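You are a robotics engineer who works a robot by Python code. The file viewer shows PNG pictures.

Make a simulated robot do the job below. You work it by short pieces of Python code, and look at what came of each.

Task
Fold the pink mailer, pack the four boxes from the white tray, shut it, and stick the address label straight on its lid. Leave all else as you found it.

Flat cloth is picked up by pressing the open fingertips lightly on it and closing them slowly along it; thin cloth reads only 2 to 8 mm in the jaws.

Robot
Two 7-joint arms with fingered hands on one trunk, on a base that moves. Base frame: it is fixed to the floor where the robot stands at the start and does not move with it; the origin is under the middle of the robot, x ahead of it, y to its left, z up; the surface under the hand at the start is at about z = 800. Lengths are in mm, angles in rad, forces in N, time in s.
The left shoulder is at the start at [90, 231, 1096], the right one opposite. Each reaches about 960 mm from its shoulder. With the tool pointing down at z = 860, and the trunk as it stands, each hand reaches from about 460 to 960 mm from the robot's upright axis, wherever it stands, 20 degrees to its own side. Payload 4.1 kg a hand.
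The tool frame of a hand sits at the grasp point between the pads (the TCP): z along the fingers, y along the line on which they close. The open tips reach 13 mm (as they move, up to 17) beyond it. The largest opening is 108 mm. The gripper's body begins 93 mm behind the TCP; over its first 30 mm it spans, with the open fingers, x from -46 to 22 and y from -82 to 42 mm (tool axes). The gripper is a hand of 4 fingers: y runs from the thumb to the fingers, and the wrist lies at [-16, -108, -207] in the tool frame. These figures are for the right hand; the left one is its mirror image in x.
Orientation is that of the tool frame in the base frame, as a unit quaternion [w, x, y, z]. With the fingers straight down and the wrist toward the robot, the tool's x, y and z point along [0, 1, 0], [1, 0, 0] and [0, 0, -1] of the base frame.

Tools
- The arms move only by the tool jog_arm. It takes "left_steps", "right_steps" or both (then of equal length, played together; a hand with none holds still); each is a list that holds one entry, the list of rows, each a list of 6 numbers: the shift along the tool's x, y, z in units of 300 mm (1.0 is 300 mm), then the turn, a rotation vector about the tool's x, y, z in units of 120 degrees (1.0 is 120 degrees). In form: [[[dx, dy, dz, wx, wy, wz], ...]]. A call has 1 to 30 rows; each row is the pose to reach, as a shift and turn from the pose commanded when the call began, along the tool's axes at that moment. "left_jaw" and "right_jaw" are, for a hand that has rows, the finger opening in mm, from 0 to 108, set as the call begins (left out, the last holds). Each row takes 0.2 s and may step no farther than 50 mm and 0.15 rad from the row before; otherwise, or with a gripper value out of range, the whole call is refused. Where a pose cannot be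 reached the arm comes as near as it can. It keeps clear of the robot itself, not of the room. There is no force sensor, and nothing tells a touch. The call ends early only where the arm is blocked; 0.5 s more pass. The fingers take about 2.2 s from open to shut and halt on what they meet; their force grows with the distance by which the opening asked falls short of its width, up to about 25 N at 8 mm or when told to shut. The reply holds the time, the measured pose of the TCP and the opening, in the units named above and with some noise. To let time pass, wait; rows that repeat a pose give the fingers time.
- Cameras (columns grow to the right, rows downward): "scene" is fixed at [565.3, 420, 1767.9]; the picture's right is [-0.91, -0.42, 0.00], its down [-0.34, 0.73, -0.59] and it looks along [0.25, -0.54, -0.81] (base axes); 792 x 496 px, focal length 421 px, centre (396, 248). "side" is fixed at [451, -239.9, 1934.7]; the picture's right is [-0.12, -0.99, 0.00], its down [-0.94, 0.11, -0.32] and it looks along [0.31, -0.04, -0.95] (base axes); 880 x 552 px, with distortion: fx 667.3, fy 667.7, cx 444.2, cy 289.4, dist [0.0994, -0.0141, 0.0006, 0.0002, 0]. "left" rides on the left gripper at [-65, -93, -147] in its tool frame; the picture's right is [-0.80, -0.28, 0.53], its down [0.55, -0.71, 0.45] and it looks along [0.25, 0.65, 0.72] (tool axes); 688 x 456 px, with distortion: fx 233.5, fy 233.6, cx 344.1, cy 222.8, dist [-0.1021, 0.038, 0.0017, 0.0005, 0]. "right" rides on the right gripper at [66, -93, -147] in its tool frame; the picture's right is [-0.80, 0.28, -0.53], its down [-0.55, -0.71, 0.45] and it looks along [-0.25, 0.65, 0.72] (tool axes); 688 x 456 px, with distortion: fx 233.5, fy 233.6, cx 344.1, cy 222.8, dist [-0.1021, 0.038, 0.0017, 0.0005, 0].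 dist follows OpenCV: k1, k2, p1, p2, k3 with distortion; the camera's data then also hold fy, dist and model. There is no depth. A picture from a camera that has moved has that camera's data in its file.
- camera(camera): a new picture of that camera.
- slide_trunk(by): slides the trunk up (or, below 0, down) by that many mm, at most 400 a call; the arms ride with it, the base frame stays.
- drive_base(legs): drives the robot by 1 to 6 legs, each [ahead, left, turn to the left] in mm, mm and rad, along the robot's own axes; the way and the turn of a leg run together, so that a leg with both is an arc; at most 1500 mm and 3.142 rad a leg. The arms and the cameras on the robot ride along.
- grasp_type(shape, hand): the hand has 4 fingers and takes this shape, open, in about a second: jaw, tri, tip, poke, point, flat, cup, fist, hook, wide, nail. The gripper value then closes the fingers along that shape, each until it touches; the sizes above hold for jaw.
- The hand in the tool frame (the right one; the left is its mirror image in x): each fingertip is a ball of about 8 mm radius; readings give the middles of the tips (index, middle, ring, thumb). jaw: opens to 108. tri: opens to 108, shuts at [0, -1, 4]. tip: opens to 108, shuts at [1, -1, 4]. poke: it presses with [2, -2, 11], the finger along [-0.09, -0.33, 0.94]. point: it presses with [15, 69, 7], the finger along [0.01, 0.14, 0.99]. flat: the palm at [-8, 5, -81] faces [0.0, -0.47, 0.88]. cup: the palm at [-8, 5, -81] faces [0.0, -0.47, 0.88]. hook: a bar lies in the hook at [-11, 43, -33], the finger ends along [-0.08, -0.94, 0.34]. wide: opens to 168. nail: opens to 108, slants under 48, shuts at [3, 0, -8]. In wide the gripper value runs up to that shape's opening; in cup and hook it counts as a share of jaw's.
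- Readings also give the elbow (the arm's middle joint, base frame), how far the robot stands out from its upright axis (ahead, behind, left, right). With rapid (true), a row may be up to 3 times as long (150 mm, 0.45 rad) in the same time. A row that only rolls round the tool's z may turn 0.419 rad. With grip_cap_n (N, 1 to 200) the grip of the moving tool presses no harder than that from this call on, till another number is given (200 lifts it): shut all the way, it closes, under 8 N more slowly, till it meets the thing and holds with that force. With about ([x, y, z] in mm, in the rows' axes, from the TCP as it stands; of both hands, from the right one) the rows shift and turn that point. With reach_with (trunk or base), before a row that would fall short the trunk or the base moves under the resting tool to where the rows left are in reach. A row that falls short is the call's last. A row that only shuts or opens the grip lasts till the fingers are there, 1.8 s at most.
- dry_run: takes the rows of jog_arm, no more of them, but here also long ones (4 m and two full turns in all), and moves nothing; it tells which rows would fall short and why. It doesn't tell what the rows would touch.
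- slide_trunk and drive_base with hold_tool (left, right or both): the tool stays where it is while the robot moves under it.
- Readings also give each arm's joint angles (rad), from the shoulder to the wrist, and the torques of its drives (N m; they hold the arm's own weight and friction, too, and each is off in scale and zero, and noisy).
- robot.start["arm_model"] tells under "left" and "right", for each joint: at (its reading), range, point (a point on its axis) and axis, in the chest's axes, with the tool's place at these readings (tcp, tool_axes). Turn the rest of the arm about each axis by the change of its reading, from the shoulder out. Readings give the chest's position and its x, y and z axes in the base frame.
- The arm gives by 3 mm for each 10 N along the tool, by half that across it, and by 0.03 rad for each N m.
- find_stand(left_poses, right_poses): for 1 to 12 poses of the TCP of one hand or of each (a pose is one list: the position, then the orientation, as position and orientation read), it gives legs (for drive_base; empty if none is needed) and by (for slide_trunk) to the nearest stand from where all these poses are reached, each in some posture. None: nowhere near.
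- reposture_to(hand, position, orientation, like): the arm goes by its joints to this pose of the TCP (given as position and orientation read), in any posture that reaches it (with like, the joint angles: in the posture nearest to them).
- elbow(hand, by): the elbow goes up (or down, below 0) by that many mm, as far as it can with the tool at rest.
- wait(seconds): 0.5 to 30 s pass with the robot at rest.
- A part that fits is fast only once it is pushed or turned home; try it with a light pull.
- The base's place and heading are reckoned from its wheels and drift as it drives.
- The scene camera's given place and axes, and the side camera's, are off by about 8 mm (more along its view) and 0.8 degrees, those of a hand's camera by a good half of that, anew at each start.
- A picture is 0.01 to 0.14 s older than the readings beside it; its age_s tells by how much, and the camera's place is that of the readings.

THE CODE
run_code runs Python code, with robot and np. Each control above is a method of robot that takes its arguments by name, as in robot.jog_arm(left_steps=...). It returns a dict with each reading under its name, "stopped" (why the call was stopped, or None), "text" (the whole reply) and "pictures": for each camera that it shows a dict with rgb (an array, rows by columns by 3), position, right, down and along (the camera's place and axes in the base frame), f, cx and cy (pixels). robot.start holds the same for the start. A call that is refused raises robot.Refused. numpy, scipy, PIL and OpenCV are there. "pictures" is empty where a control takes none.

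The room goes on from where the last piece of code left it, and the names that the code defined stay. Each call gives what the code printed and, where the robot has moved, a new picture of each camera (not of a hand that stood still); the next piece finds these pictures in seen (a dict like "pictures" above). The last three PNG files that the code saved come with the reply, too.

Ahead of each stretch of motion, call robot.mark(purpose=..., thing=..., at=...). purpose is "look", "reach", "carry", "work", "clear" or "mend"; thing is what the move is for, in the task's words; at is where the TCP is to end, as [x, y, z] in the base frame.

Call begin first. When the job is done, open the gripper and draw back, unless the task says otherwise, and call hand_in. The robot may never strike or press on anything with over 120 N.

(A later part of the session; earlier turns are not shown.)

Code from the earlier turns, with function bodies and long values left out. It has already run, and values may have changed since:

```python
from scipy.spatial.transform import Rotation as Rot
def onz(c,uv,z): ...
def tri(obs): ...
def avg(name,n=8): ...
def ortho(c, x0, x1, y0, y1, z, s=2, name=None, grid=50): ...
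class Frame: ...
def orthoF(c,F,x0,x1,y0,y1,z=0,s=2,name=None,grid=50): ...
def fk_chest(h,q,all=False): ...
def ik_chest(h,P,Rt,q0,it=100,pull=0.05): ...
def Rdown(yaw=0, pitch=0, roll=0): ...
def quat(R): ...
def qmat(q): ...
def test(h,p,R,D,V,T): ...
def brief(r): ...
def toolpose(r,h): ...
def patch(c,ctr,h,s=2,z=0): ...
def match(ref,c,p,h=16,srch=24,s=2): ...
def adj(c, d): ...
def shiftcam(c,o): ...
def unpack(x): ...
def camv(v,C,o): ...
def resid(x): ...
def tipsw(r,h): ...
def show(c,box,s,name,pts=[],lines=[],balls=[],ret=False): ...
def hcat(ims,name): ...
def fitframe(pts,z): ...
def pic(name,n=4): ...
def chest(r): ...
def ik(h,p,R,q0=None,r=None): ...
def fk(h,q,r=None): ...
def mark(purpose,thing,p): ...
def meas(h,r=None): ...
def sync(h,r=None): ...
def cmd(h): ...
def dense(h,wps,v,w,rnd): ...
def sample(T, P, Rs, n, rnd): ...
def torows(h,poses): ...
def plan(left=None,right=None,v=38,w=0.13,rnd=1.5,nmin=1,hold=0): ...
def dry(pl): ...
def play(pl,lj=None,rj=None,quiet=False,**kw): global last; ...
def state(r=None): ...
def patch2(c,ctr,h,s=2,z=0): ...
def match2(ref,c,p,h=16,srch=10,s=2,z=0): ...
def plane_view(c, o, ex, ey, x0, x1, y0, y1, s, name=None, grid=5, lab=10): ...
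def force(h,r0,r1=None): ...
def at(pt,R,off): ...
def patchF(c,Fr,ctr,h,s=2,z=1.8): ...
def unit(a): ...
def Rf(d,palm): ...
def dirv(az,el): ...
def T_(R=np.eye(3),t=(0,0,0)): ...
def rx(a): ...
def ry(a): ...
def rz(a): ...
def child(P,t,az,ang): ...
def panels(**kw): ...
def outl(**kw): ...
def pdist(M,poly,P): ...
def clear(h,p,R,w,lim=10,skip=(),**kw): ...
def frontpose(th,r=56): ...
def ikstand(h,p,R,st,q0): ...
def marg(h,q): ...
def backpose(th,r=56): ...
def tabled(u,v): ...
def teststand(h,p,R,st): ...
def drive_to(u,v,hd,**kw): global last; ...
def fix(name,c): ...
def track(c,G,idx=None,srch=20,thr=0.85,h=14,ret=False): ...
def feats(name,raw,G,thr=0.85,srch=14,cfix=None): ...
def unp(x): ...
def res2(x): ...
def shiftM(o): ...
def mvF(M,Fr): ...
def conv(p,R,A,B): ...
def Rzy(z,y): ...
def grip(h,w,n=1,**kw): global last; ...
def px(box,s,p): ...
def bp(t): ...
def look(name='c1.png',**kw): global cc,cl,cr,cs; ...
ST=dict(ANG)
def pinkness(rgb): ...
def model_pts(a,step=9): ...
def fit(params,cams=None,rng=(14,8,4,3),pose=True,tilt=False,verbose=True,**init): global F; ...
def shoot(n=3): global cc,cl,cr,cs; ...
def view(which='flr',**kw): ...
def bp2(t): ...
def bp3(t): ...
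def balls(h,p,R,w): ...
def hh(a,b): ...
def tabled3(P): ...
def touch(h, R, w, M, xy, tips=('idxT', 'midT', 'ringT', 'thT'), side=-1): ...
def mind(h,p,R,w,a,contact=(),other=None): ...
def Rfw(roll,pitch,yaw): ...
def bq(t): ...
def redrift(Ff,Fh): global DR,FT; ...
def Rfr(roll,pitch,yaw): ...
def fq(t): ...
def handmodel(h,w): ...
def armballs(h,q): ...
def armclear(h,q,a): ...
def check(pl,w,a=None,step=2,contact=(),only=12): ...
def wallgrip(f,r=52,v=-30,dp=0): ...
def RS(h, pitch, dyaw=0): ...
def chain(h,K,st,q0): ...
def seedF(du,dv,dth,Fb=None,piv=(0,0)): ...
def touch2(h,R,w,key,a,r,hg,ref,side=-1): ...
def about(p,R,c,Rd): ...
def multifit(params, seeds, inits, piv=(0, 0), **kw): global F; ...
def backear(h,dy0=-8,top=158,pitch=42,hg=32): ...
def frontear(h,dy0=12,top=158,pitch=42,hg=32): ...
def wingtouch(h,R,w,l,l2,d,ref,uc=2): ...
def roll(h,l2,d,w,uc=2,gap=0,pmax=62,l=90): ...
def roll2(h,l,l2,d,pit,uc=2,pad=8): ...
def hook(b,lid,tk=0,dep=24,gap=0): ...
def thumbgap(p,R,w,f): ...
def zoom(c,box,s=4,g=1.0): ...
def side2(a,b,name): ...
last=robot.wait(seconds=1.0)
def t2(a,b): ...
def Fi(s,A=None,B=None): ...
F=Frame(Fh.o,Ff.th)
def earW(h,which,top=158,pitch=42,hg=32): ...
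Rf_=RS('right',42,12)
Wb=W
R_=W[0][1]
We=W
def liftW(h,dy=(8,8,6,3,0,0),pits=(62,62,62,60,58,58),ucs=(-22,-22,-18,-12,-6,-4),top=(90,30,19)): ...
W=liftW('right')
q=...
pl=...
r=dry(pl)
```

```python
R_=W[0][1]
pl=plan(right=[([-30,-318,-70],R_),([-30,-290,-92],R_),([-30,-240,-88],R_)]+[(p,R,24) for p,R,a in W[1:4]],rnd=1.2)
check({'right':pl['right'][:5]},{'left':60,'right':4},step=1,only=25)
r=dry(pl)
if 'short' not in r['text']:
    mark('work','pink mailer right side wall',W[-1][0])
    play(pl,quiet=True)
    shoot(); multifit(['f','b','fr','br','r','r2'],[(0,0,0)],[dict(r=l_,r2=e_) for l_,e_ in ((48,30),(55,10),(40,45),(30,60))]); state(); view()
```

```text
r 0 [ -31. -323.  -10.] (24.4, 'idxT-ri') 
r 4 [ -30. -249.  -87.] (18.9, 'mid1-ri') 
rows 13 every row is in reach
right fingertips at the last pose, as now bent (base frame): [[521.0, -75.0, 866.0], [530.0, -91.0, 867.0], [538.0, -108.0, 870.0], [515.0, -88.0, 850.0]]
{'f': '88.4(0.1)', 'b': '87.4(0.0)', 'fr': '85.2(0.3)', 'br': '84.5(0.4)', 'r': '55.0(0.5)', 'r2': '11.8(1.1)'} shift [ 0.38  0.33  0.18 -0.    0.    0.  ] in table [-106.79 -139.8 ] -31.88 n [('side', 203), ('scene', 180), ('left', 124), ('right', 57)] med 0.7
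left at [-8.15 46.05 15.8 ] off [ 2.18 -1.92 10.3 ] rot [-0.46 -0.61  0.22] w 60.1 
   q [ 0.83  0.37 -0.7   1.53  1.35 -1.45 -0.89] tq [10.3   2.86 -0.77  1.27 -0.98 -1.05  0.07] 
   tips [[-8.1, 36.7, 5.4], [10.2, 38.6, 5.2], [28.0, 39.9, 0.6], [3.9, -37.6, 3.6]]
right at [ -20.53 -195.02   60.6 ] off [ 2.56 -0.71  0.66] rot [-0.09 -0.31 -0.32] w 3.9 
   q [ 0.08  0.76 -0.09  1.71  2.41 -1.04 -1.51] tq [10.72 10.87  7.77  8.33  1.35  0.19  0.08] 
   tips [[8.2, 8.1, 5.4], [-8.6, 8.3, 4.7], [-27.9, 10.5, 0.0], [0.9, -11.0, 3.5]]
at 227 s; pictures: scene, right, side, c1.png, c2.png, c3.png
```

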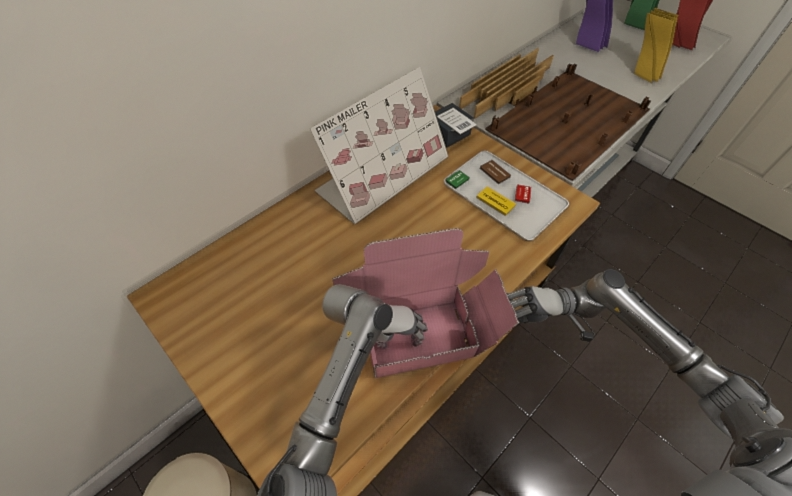

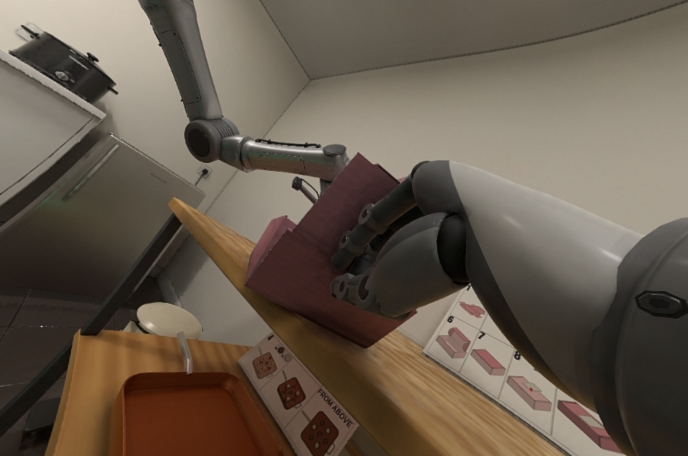

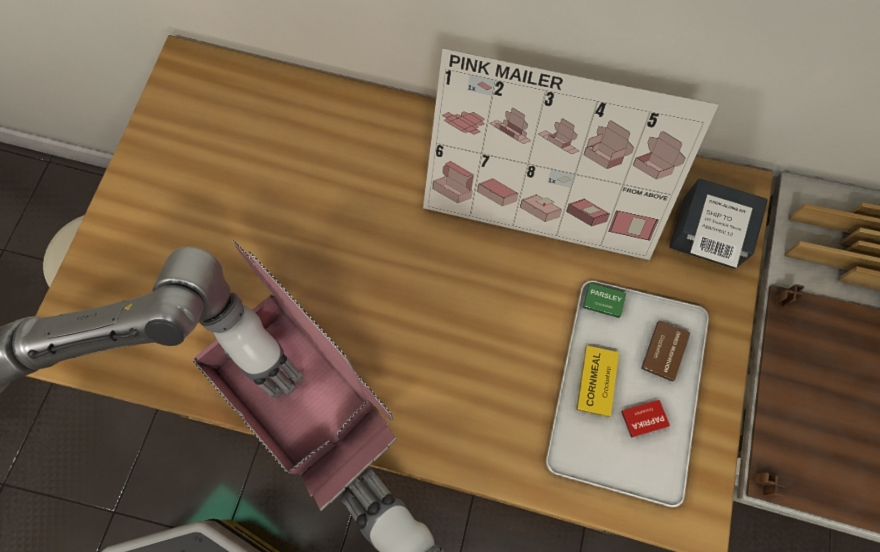

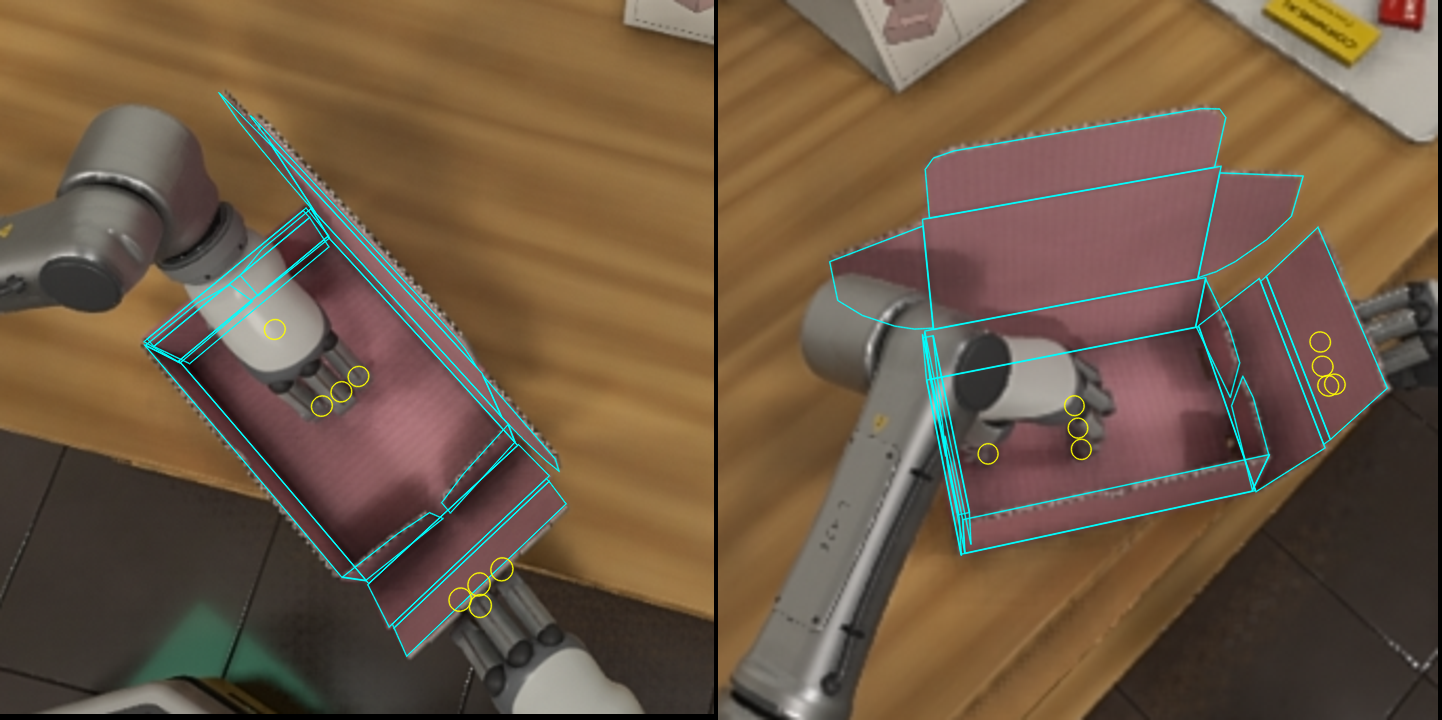

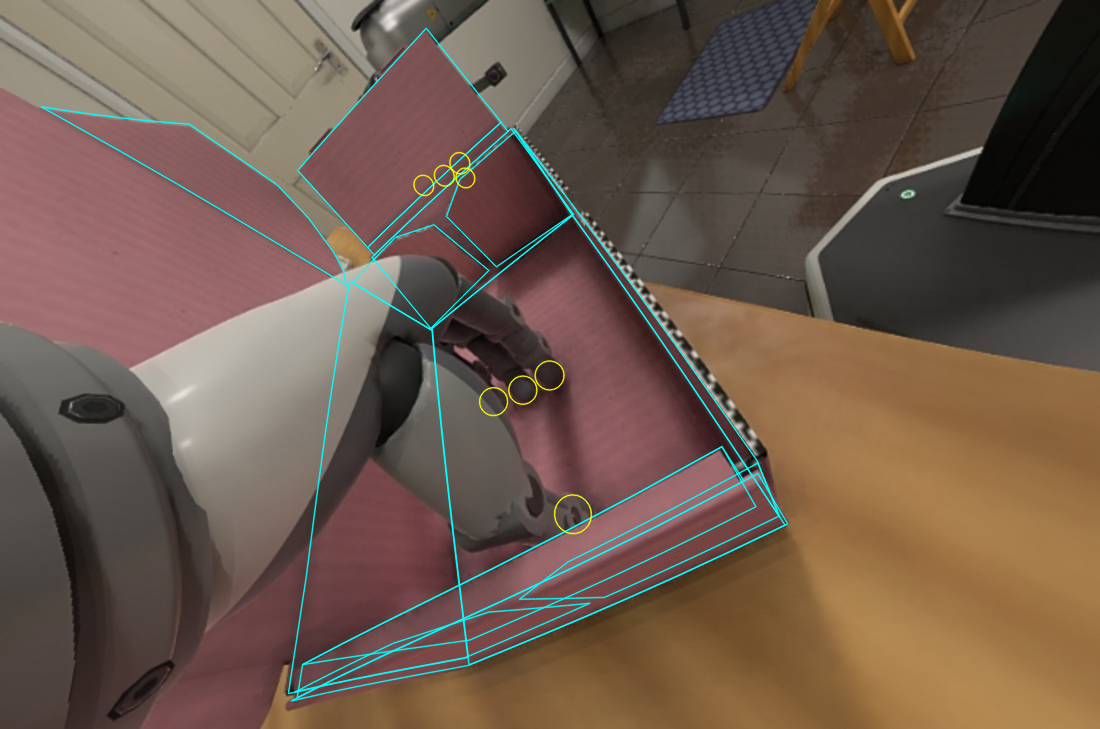

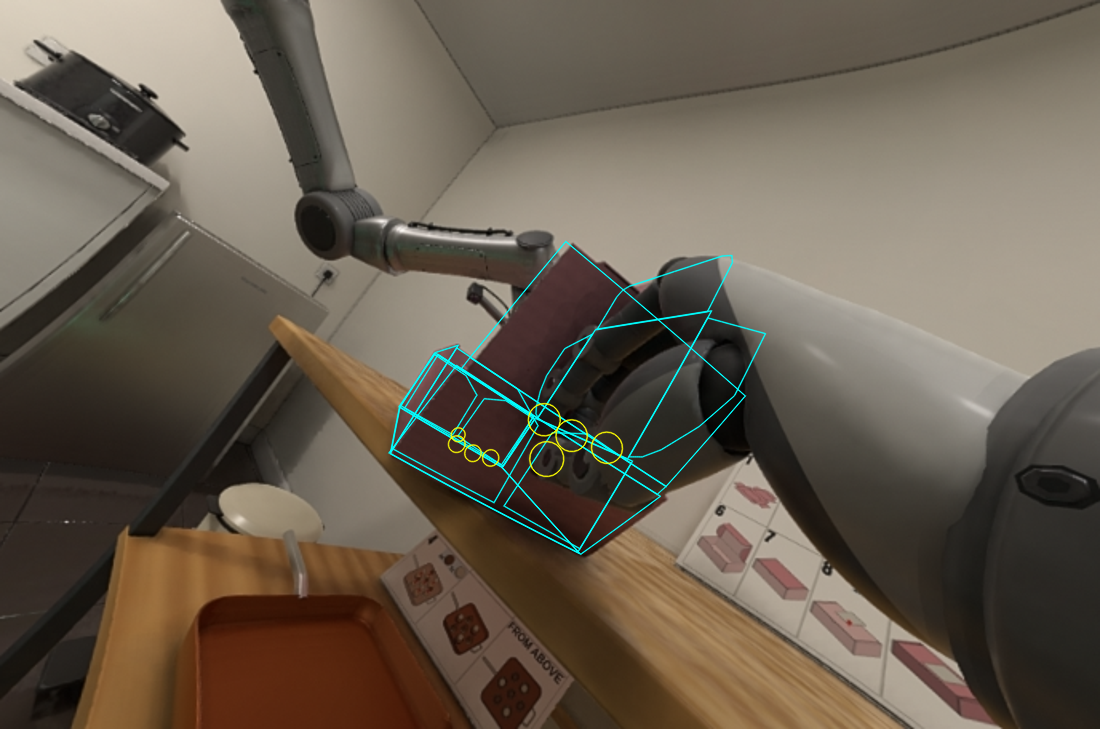

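```python
def roll3(h,l,l2,d,w,uc=-4,pmax=60):
    for pit in np.arange(pmax,-12,-0.5):
        R=RS(h,pit); p,a=wingtouch(h,R,w,l,l2,d,'midT',uc); P,r_,n=balls(h,p,R,w); i=n.index('thT')
        Mo=panels(**a)[h[0]][0]; e=-(P[i]-Mo[:3,3])@Mo[:3,2]-1-(7+3.5*np.clip(pit/50,0,1))
        if e>=0: break
    return p,R,a,pit,P[i]
rows=[]
for l,l2,d,w,uc in((61,13,24,10,-11),(70,15,26,20,-9),(79,19,29,30,-7),(87,26,34,40,-5),(90,36,40,50,-4),(90,47,45,60,-4),(90,58,47,60,-4),(90,69,48,60,-4),(90,80,49,60,-4),(89,91,49,60,-4),(89,102,50,60,-4),(89,112,51,58,-4),(89,120,52,56,-4),(89,123,53,55,-4)):
    p,R,a,pit,th=roll3('right',l,l2,d,w,uc); rows.append((p,R)); print(l,l2,p.round(),pit,th.round(),hh(balls('right',p,R,w),balls('left',*meas('left'),60))[0],clear('left',*meas('left'),60,lim=20,skip=('base','l','li','ls','fl','bl'),**a))
print([round(np.linalg.norm(Rot.from_matrix(b[1]@a[1].T).as_rotvec()),3) for a,b in zip([cmd('right')]+rows,rows)])
r=dry({'right':rows})
```

```text
61 13 [ -21. -186.   88.] 60.0 [ -21. -190.   75.] 157 ['idxT-table 4']
70 15 [ -19. -172.   94.] 60.0 [ -18. -179.   76.] 144 ['idxT-table 4']
79 19 [ -17. -155.   98.] 60.0 [ -15. -164.   76.] 128 ['idxT-table 4']
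87 26 [ -15. -135.   99.] 60.0 [ -13. -147.   73.] 108 ['idxT-table 4']
90 36 [ -14. -121.   98.] 60.0 [ -11. -135.   67.] 94 ['idxT-table 4']
90 47 [ -14. -114.   94.] 57.5 [ -10. -132.   60.] 83 ['idxT-table 4']
90 58 [ -14. -109.   92.] 49.5 [ -10. -131.   61.] 73 ['idxT-table 4']
90 69 [ -14. -105.   89.] 42.0 [ -10. -131.   61.] 64 ['idxT-table 4']
90 80 [ -14. -101.   83.] 36.0 [ -10. -131.   58.] 55 ['idxT-table 4']
89 91 [ -14. -101.   76.] 33.0 [ -10. -131.   53.] 51 ['idxT-table 4']
89 102 [-14. -99.  68.] 30.0 [ -10. -131.   46.] 46 ['idxT-table 4']
89 112 [-14. -99.  60.] 27.0 [ -10. -131.   41.] 42 ['idxT-table 4']
89 120 [-14. -99.  54.] 25.5 [ -10. -131.   35.] 41 ['idxT-table 4']
89 123 [-14. -99.  52.] 24.0 [ -10. -130.   34.] 40 ['idxT-table 4']
[np.float64(0.056), np.float64(0.0), np.float64(0.0), np.float64(0.0), np.float64(0.0), np.float64(0.044), np.float64(0.14), np.float64(0.131), np.float64(0.105), np.float64(0.052), np.float64(0.052), np.float64(0.052), np.float64(0.026), np.float64(0.026)]
rows 14 every row is in reach
right fingertips at the last pose, as now bent (base frame): [[603.0, -24.0, 852.0], [613.0, -39.0, 853.0], [624.0, -54.0, 857.0], [593.0, -42.0, 845.0]]
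at 227 s; pictures: scene, side
```

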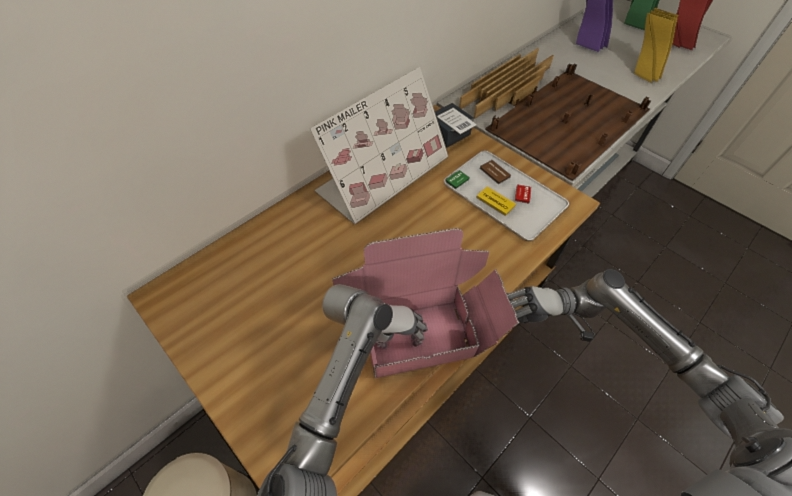

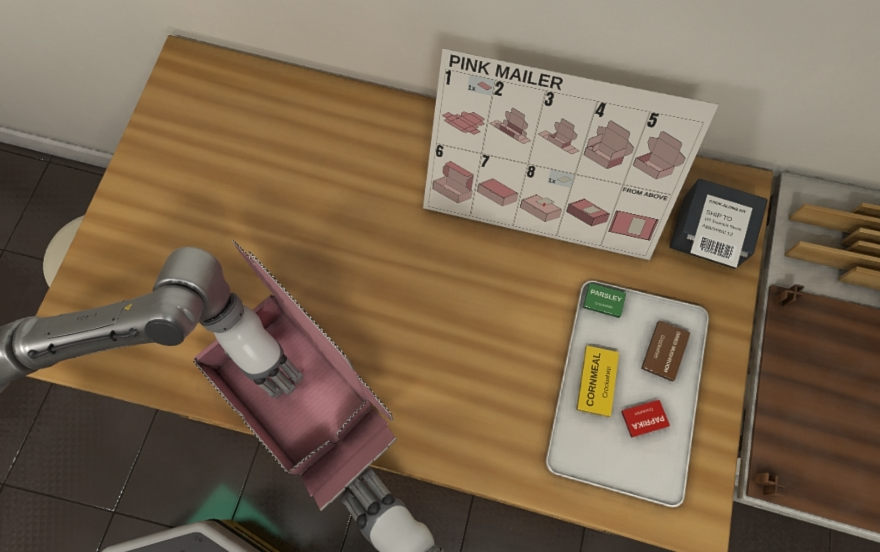

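```python
state()
for p,R in rows:
    print(np.round(p,1), np.round(R[:,2],2))
print(ST)
import inspect
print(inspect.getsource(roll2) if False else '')
shoot(); view()
```

```text
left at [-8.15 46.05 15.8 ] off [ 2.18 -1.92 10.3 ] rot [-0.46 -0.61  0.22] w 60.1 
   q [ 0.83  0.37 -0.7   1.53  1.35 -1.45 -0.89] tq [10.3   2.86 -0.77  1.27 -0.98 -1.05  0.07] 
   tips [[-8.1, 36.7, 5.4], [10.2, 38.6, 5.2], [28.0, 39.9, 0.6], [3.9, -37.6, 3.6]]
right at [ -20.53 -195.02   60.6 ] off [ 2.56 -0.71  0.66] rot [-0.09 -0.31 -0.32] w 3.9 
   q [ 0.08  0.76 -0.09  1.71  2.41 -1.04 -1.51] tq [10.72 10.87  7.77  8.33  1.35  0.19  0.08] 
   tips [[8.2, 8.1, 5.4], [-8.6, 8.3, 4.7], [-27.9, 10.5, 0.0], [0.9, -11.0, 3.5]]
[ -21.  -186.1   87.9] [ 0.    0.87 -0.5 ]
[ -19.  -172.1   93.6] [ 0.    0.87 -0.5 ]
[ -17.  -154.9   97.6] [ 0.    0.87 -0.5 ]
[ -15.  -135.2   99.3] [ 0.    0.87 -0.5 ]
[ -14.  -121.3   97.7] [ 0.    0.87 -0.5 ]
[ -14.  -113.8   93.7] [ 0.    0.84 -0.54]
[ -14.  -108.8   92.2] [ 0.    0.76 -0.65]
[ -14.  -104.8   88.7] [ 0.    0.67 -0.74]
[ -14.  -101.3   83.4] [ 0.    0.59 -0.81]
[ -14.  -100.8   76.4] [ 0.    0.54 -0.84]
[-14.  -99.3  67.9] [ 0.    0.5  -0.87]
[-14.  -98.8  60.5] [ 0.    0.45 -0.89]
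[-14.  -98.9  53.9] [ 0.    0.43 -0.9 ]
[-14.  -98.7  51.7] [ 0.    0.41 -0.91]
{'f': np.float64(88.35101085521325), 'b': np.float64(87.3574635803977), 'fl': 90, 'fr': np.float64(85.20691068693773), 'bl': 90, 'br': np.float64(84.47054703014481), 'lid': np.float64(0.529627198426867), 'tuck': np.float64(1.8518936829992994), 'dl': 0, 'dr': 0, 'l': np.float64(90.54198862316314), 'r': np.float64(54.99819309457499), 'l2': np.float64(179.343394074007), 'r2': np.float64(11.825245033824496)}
at 227 s; pictures: c1.png, c2.png, c3.png
```

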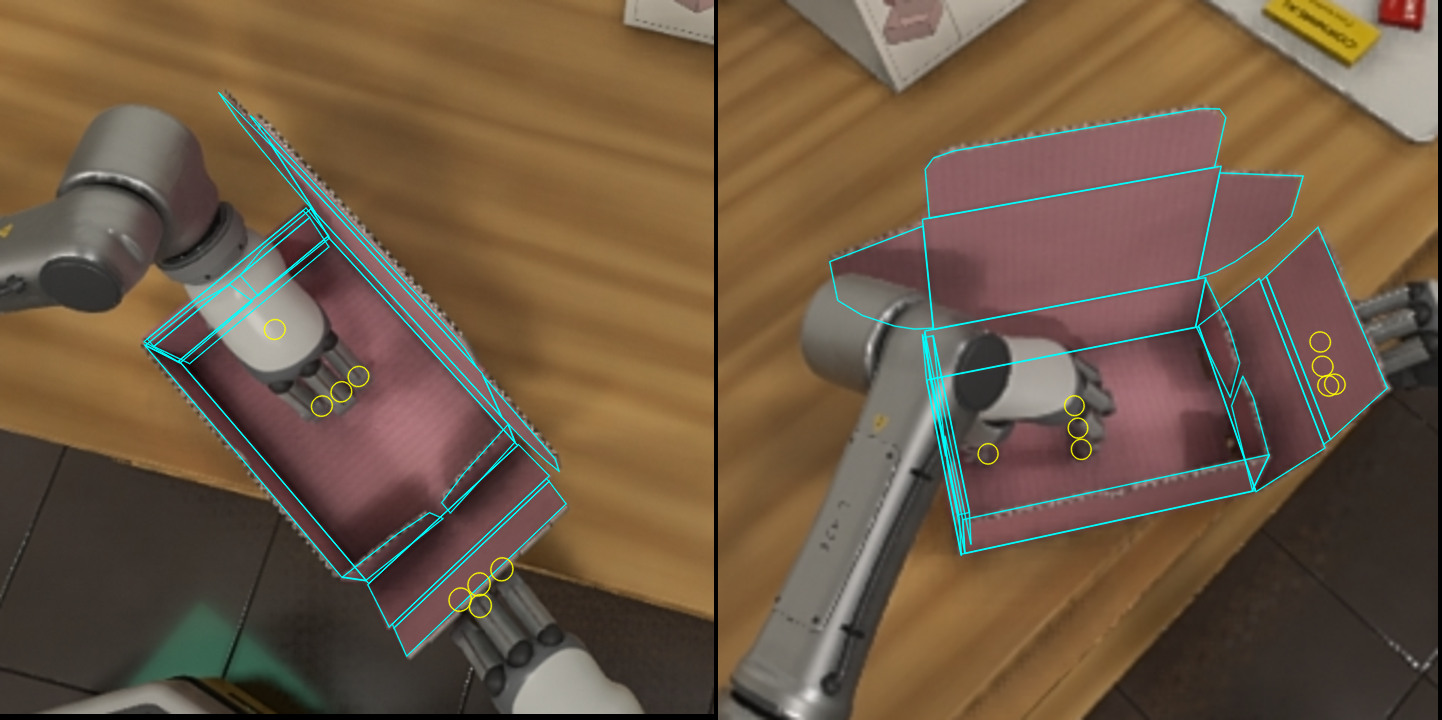

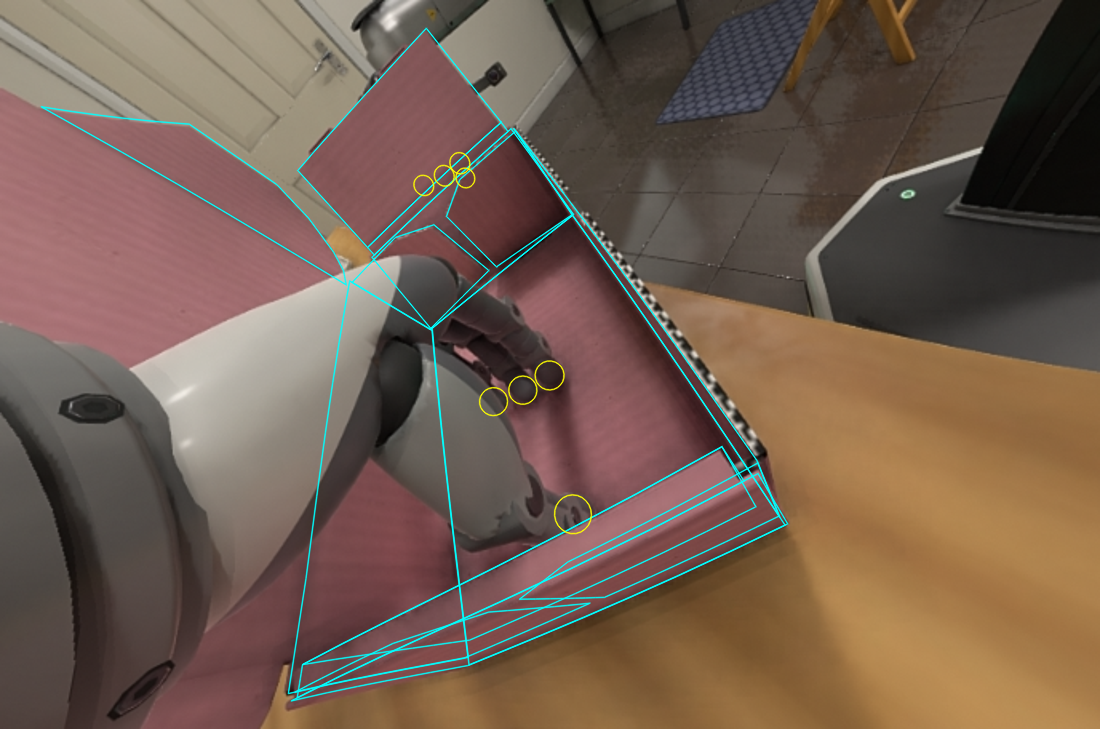

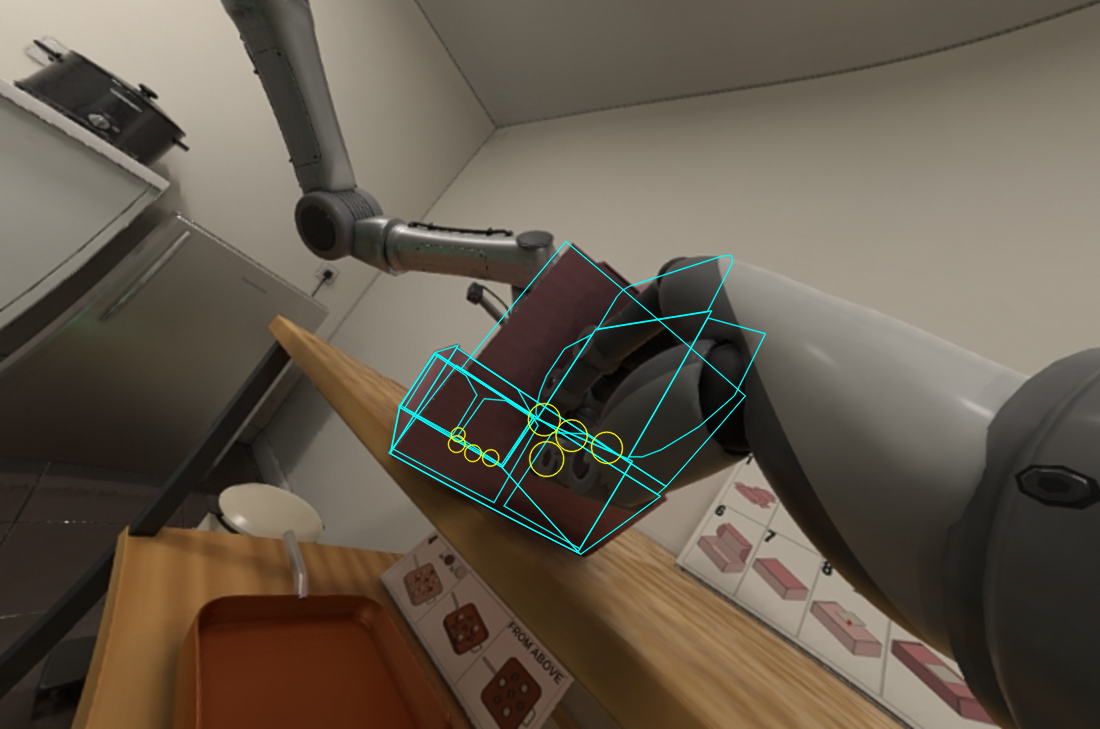

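```python
mark('work','pink mailer right inner wall',rows[-1][0])
play({'right':rows},rj=60,quiet=True)
shoot(); multifit(['f','b','r','r2'],[(0,0,0)],[dict(r=89,r2=120,fr=90,br=90)]); state(); view()
```

```text
{'f': '88.9(0.1)', 'b': '87.2(0.0)', 'r': '92.0(0.3)', 'r2': '114.5(0.3)'} shift [-0.28  0.86 -0.03 -0.    0.   -0.  ] in table [-106.57 -138.93] -31.91 n [('side', 155), ('scene', 123), ('left', 84), ('right', 115)] med 0.71
left at [-7.48 45.74 15.9 ] off [ 2.61 -1.36 10.4 ] rot [-0.31 -0.41  0.12] w 58.3 
   q [ 0.83  0.37 -0.7   1.53  1.35 -1.45 -0.89] tq [ 9.6   4.13 -0.37  0.98 -1.23 -1.11  0.04] 
   tips [[-9.0, 36.7, 4.6], [10.4, 38.6, 4.2], [28.0, 39.9, 0.6], [3.2, -35.7, 3.2]]
right at [ -12.73 -100.84   54.9 ] off [ 0.94 -1.23  3.21] rot [ 0.27 -0.23 -0.4 ] w 56.7 
   q [ 0.57  1.03 -0.8   2.02  1.65 -0.61 -0.62] tq [14.42 10.03  8.61  5.27 -0.32  0.63 -0.03] 
   tips [[8.7, 35.0, 3.8], [-9.4, 36.6, 3.4], [-27.5, 32.2, 0.1], [-4.2, -35.8, 3.2]]
at 230 s; pictures: scene, right, side, c1.png, c2.png, c3.png
```

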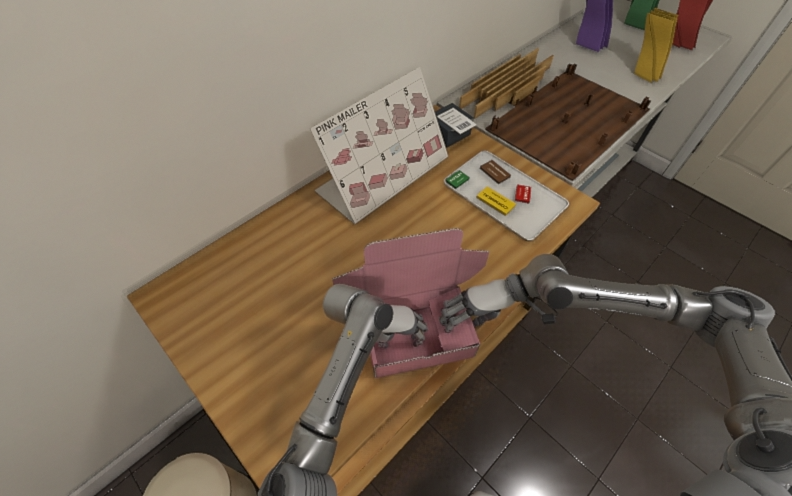

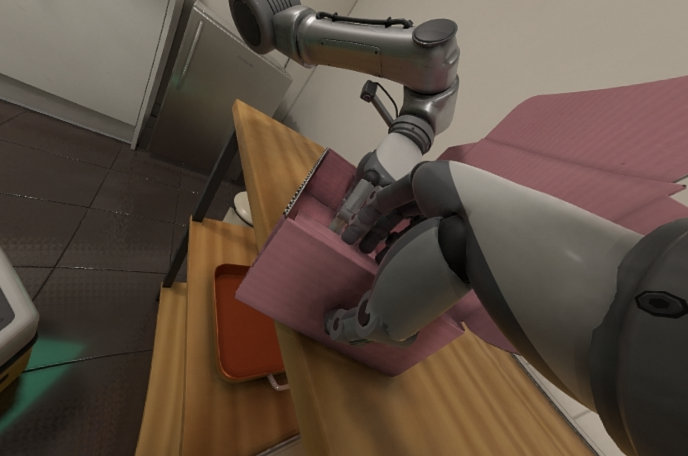

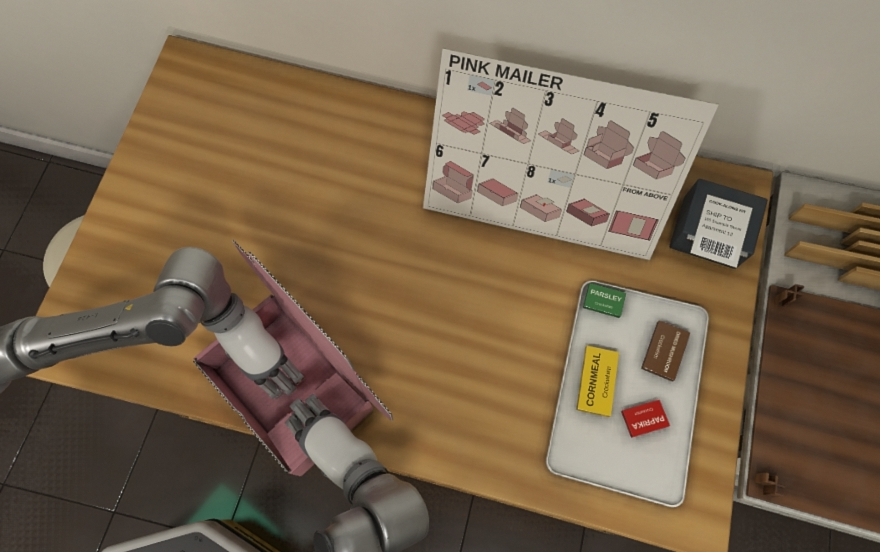

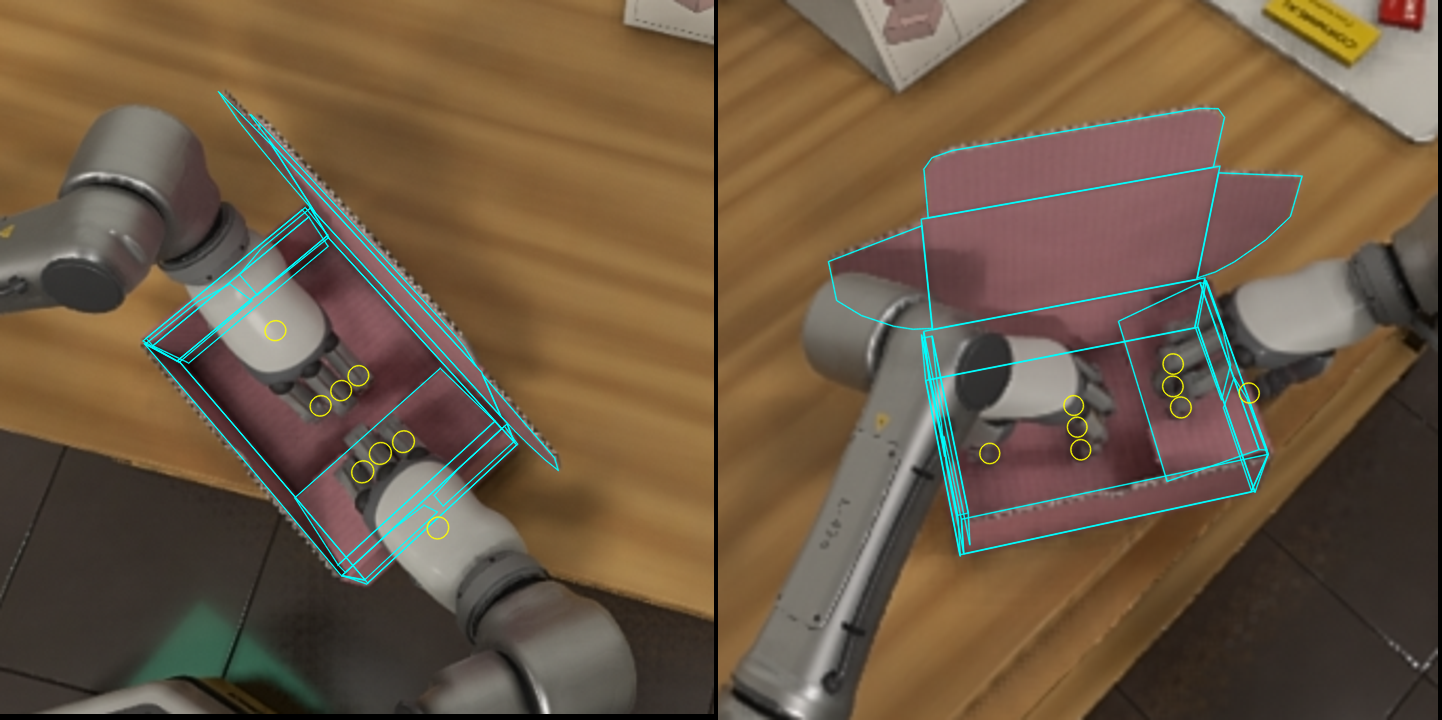

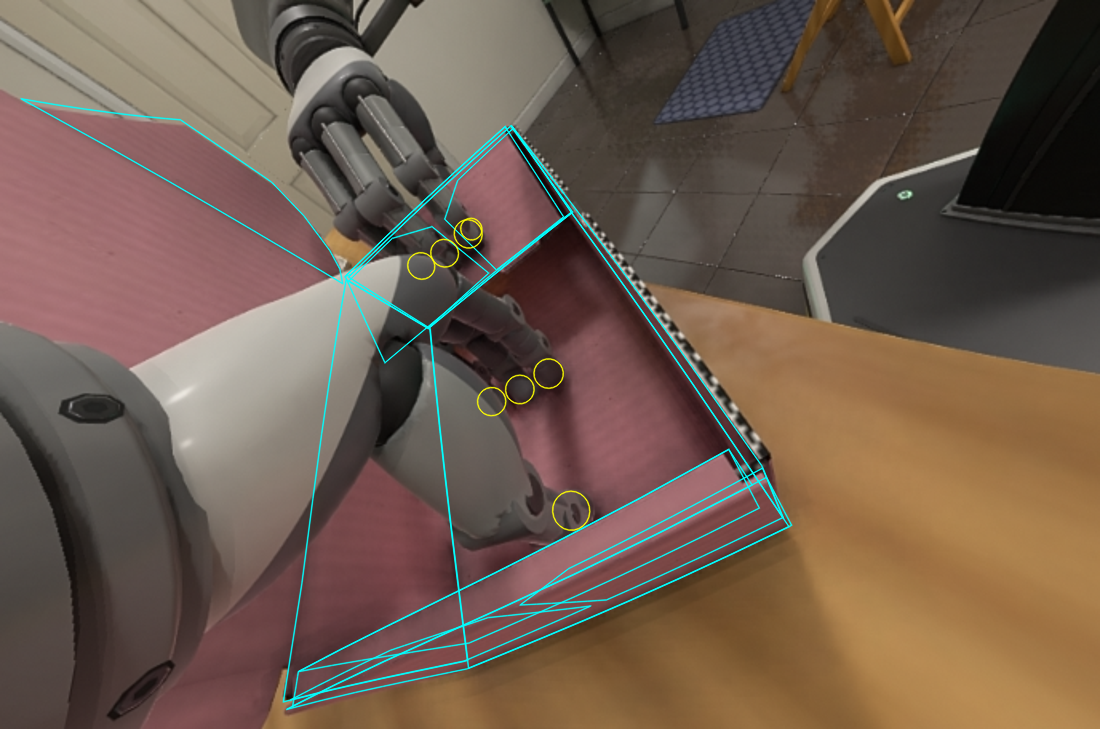

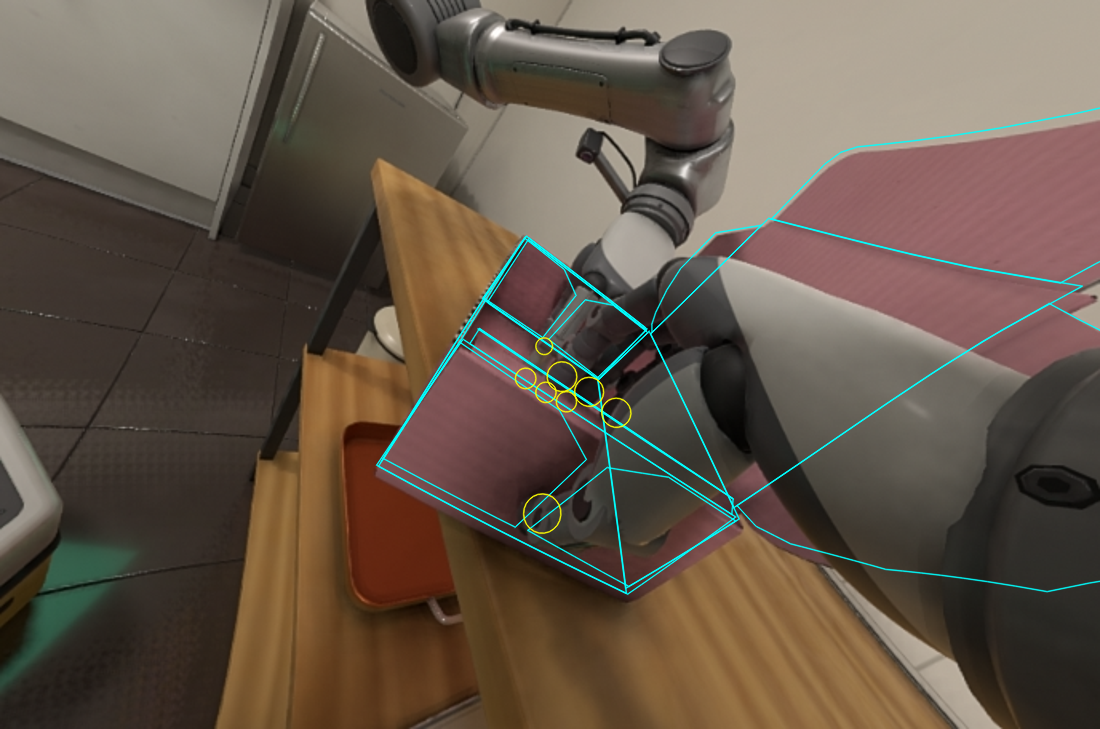

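```python
rows=[]
for l2,pit in [(130,16),(142,10),(154,5),(166,2),(176,0)]:
    o=roll2('right',90,l2,53,pit,uc=-4)
    print(l2,pit,np.round(o[0],1),np.round(o[2],1),np.round(o[3],1),np.round(o[4],1))
    rows.append((o[0],o[1]))
print(cmd('right')[0])
r=dry({'right':rows}); print(r['text'][:600])
```

```text
Traceback (most recent call last):
  File "code125", line 4, in <module>
    print(l2,pit,np.round(o[0],1),np.round(o[2],1),np.round(o[3],1),np.round(o[4],1))
                                  ~~~~~~~~^^^^^^^^
TypeError: unsupported operand type(s) for *: 'dict' and 'float'
at 230 s; pictures: none, as the robot has not moved
```

```python
rows=[]
for l2,pit in [(130,16),(142,10),(154,5),(166,2),(176,0)]:
    o=roll2('right',90,l2,53,pit,uc=-4)
    print(l2,pit,np.round(o[0],1),o[3:])
    rows.append((o[0],o[1]))
print(cmd('right')[0])
r=dry({'right':rows}); print(r['text'][:600])
import types
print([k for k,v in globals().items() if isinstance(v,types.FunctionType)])
```

```text
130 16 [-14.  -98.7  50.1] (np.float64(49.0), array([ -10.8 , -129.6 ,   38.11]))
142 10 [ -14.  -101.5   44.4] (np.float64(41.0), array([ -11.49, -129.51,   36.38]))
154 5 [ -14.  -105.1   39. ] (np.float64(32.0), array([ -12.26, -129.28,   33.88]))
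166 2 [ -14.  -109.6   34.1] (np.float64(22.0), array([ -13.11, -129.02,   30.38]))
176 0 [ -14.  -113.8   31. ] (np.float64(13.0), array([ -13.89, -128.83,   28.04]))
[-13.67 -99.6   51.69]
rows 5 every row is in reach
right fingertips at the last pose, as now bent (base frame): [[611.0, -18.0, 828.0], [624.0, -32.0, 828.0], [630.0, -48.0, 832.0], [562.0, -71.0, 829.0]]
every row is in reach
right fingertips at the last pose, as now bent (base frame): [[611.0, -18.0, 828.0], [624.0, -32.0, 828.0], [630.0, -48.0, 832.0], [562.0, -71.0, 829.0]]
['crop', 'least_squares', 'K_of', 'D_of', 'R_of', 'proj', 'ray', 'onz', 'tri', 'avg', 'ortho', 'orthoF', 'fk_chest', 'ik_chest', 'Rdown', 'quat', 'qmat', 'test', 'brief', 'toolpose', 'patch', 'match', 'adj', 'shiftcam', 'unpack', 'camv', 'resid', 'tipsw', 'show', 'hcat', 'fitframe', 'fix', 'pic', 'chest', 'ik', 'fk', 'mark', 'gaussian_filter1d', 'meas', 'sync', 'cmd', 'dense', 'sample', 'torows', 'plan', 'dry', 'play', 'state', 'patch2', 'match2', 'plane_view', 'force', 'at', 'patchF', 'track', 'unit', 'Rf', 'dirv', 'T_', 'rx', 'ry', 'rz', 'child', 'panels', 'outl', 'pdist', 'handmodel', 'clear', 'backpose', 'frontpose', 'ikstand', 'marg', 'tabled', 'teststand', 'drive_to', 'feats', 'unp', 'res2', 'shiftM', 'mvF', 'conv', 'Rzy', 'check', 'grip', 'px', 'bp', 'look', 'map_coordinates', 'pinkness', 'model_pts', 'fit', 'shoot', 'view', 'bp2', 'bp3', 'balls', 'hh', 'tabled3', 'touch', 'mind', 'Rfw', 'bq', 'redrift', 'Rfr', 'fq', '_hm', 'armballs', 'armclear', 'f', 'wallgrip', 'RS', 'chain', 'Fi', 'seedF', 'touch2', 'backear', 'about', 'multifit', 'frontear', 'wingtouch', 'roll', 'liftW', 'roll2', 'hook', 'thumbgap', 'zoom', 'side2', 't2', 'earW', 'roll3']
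at 230 s; pictures: scene, side
```

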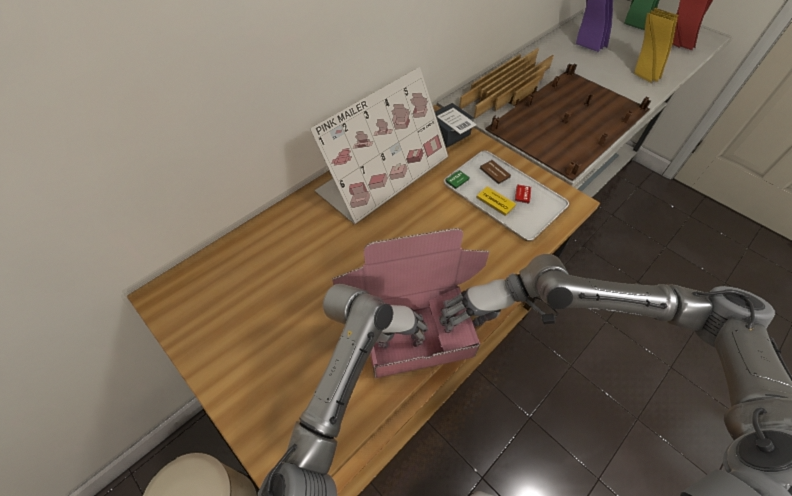

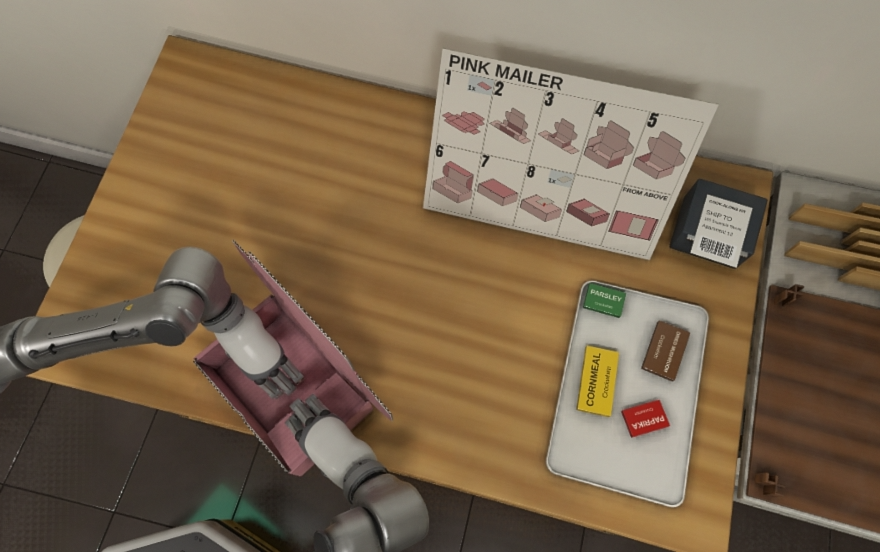

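```python
rows2=rows+[(np.array([-14,-116.8,29.5]),RS('right',0))]
mark('work','pink mailer right inner wall',rows2[-1][0])
play({'right':rows2},rj=0,quiet=True)
shoot(); multifit(['f','b','r','r2'],[(0,0,0)],[dict(r=90,r2=150),dict(r=90,r2=165)]); state(); print([np.round(F.l(t),1) for t in tipsw(last,'right')]); view()
```

```text
{'f': '89.3(0.1)', 'b': '87.2(0.0)', 'r': '90.4(0.4)', 'r2': '152.2(0.4)'} shift [-0.23  0.36 -0.06 -0.    0.    0.  ] in table [-106.57 -138.5 ] -31.97 n [('side', 142), ('scene', 117), ('left', 81), ('right', 86)] med 0.74
left at [-8.35 42.16 16.  ] off [ 1.56 -4.57 10.5 ] rot [-0.46 -0.36  0.22] w 61.0 
   q [ 0.83  0.37 -0.7   1.53  1.35 -1.45 -0.88] tq [ 9.68  7.06  0.01  0.11 -1.99 -1.92 -0.09] 
   tips [[-8.8, 39.5, 3.7], [9.9, 36.3, 4.5], [28.0, 39.9, 0.6], [3.4, -37.5, 2.6]]
right at [ -12.48 -115.93   32.3 ] off [1.17 1.24 2.8 ] rot [ 0.31 -0.36 -0.16] w 34.7 
   q [ 0.77  1.   -0.99  2.05  1.29 -0.91 -0.22] tq [15.88 10.53  8.9   3.94 -0.83 -0.19 -0.11] 
   tips [[8.7, 23.7, 4.5], [-9.5, 25.9, 3.0], [-27.5, 28.9, -0.7], [0.3, -18.2, 2.1]]
[array([-21.1, -92.2,  27.9]), array([ -2.9, -90. ,  29.5]), array([ 15.1, -87.1,  33.3]), array([ -12.8, -134.1,   30.1])]
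at 232 s; pictures: scene, right, side, c1.png, c2.png, c3.png
```

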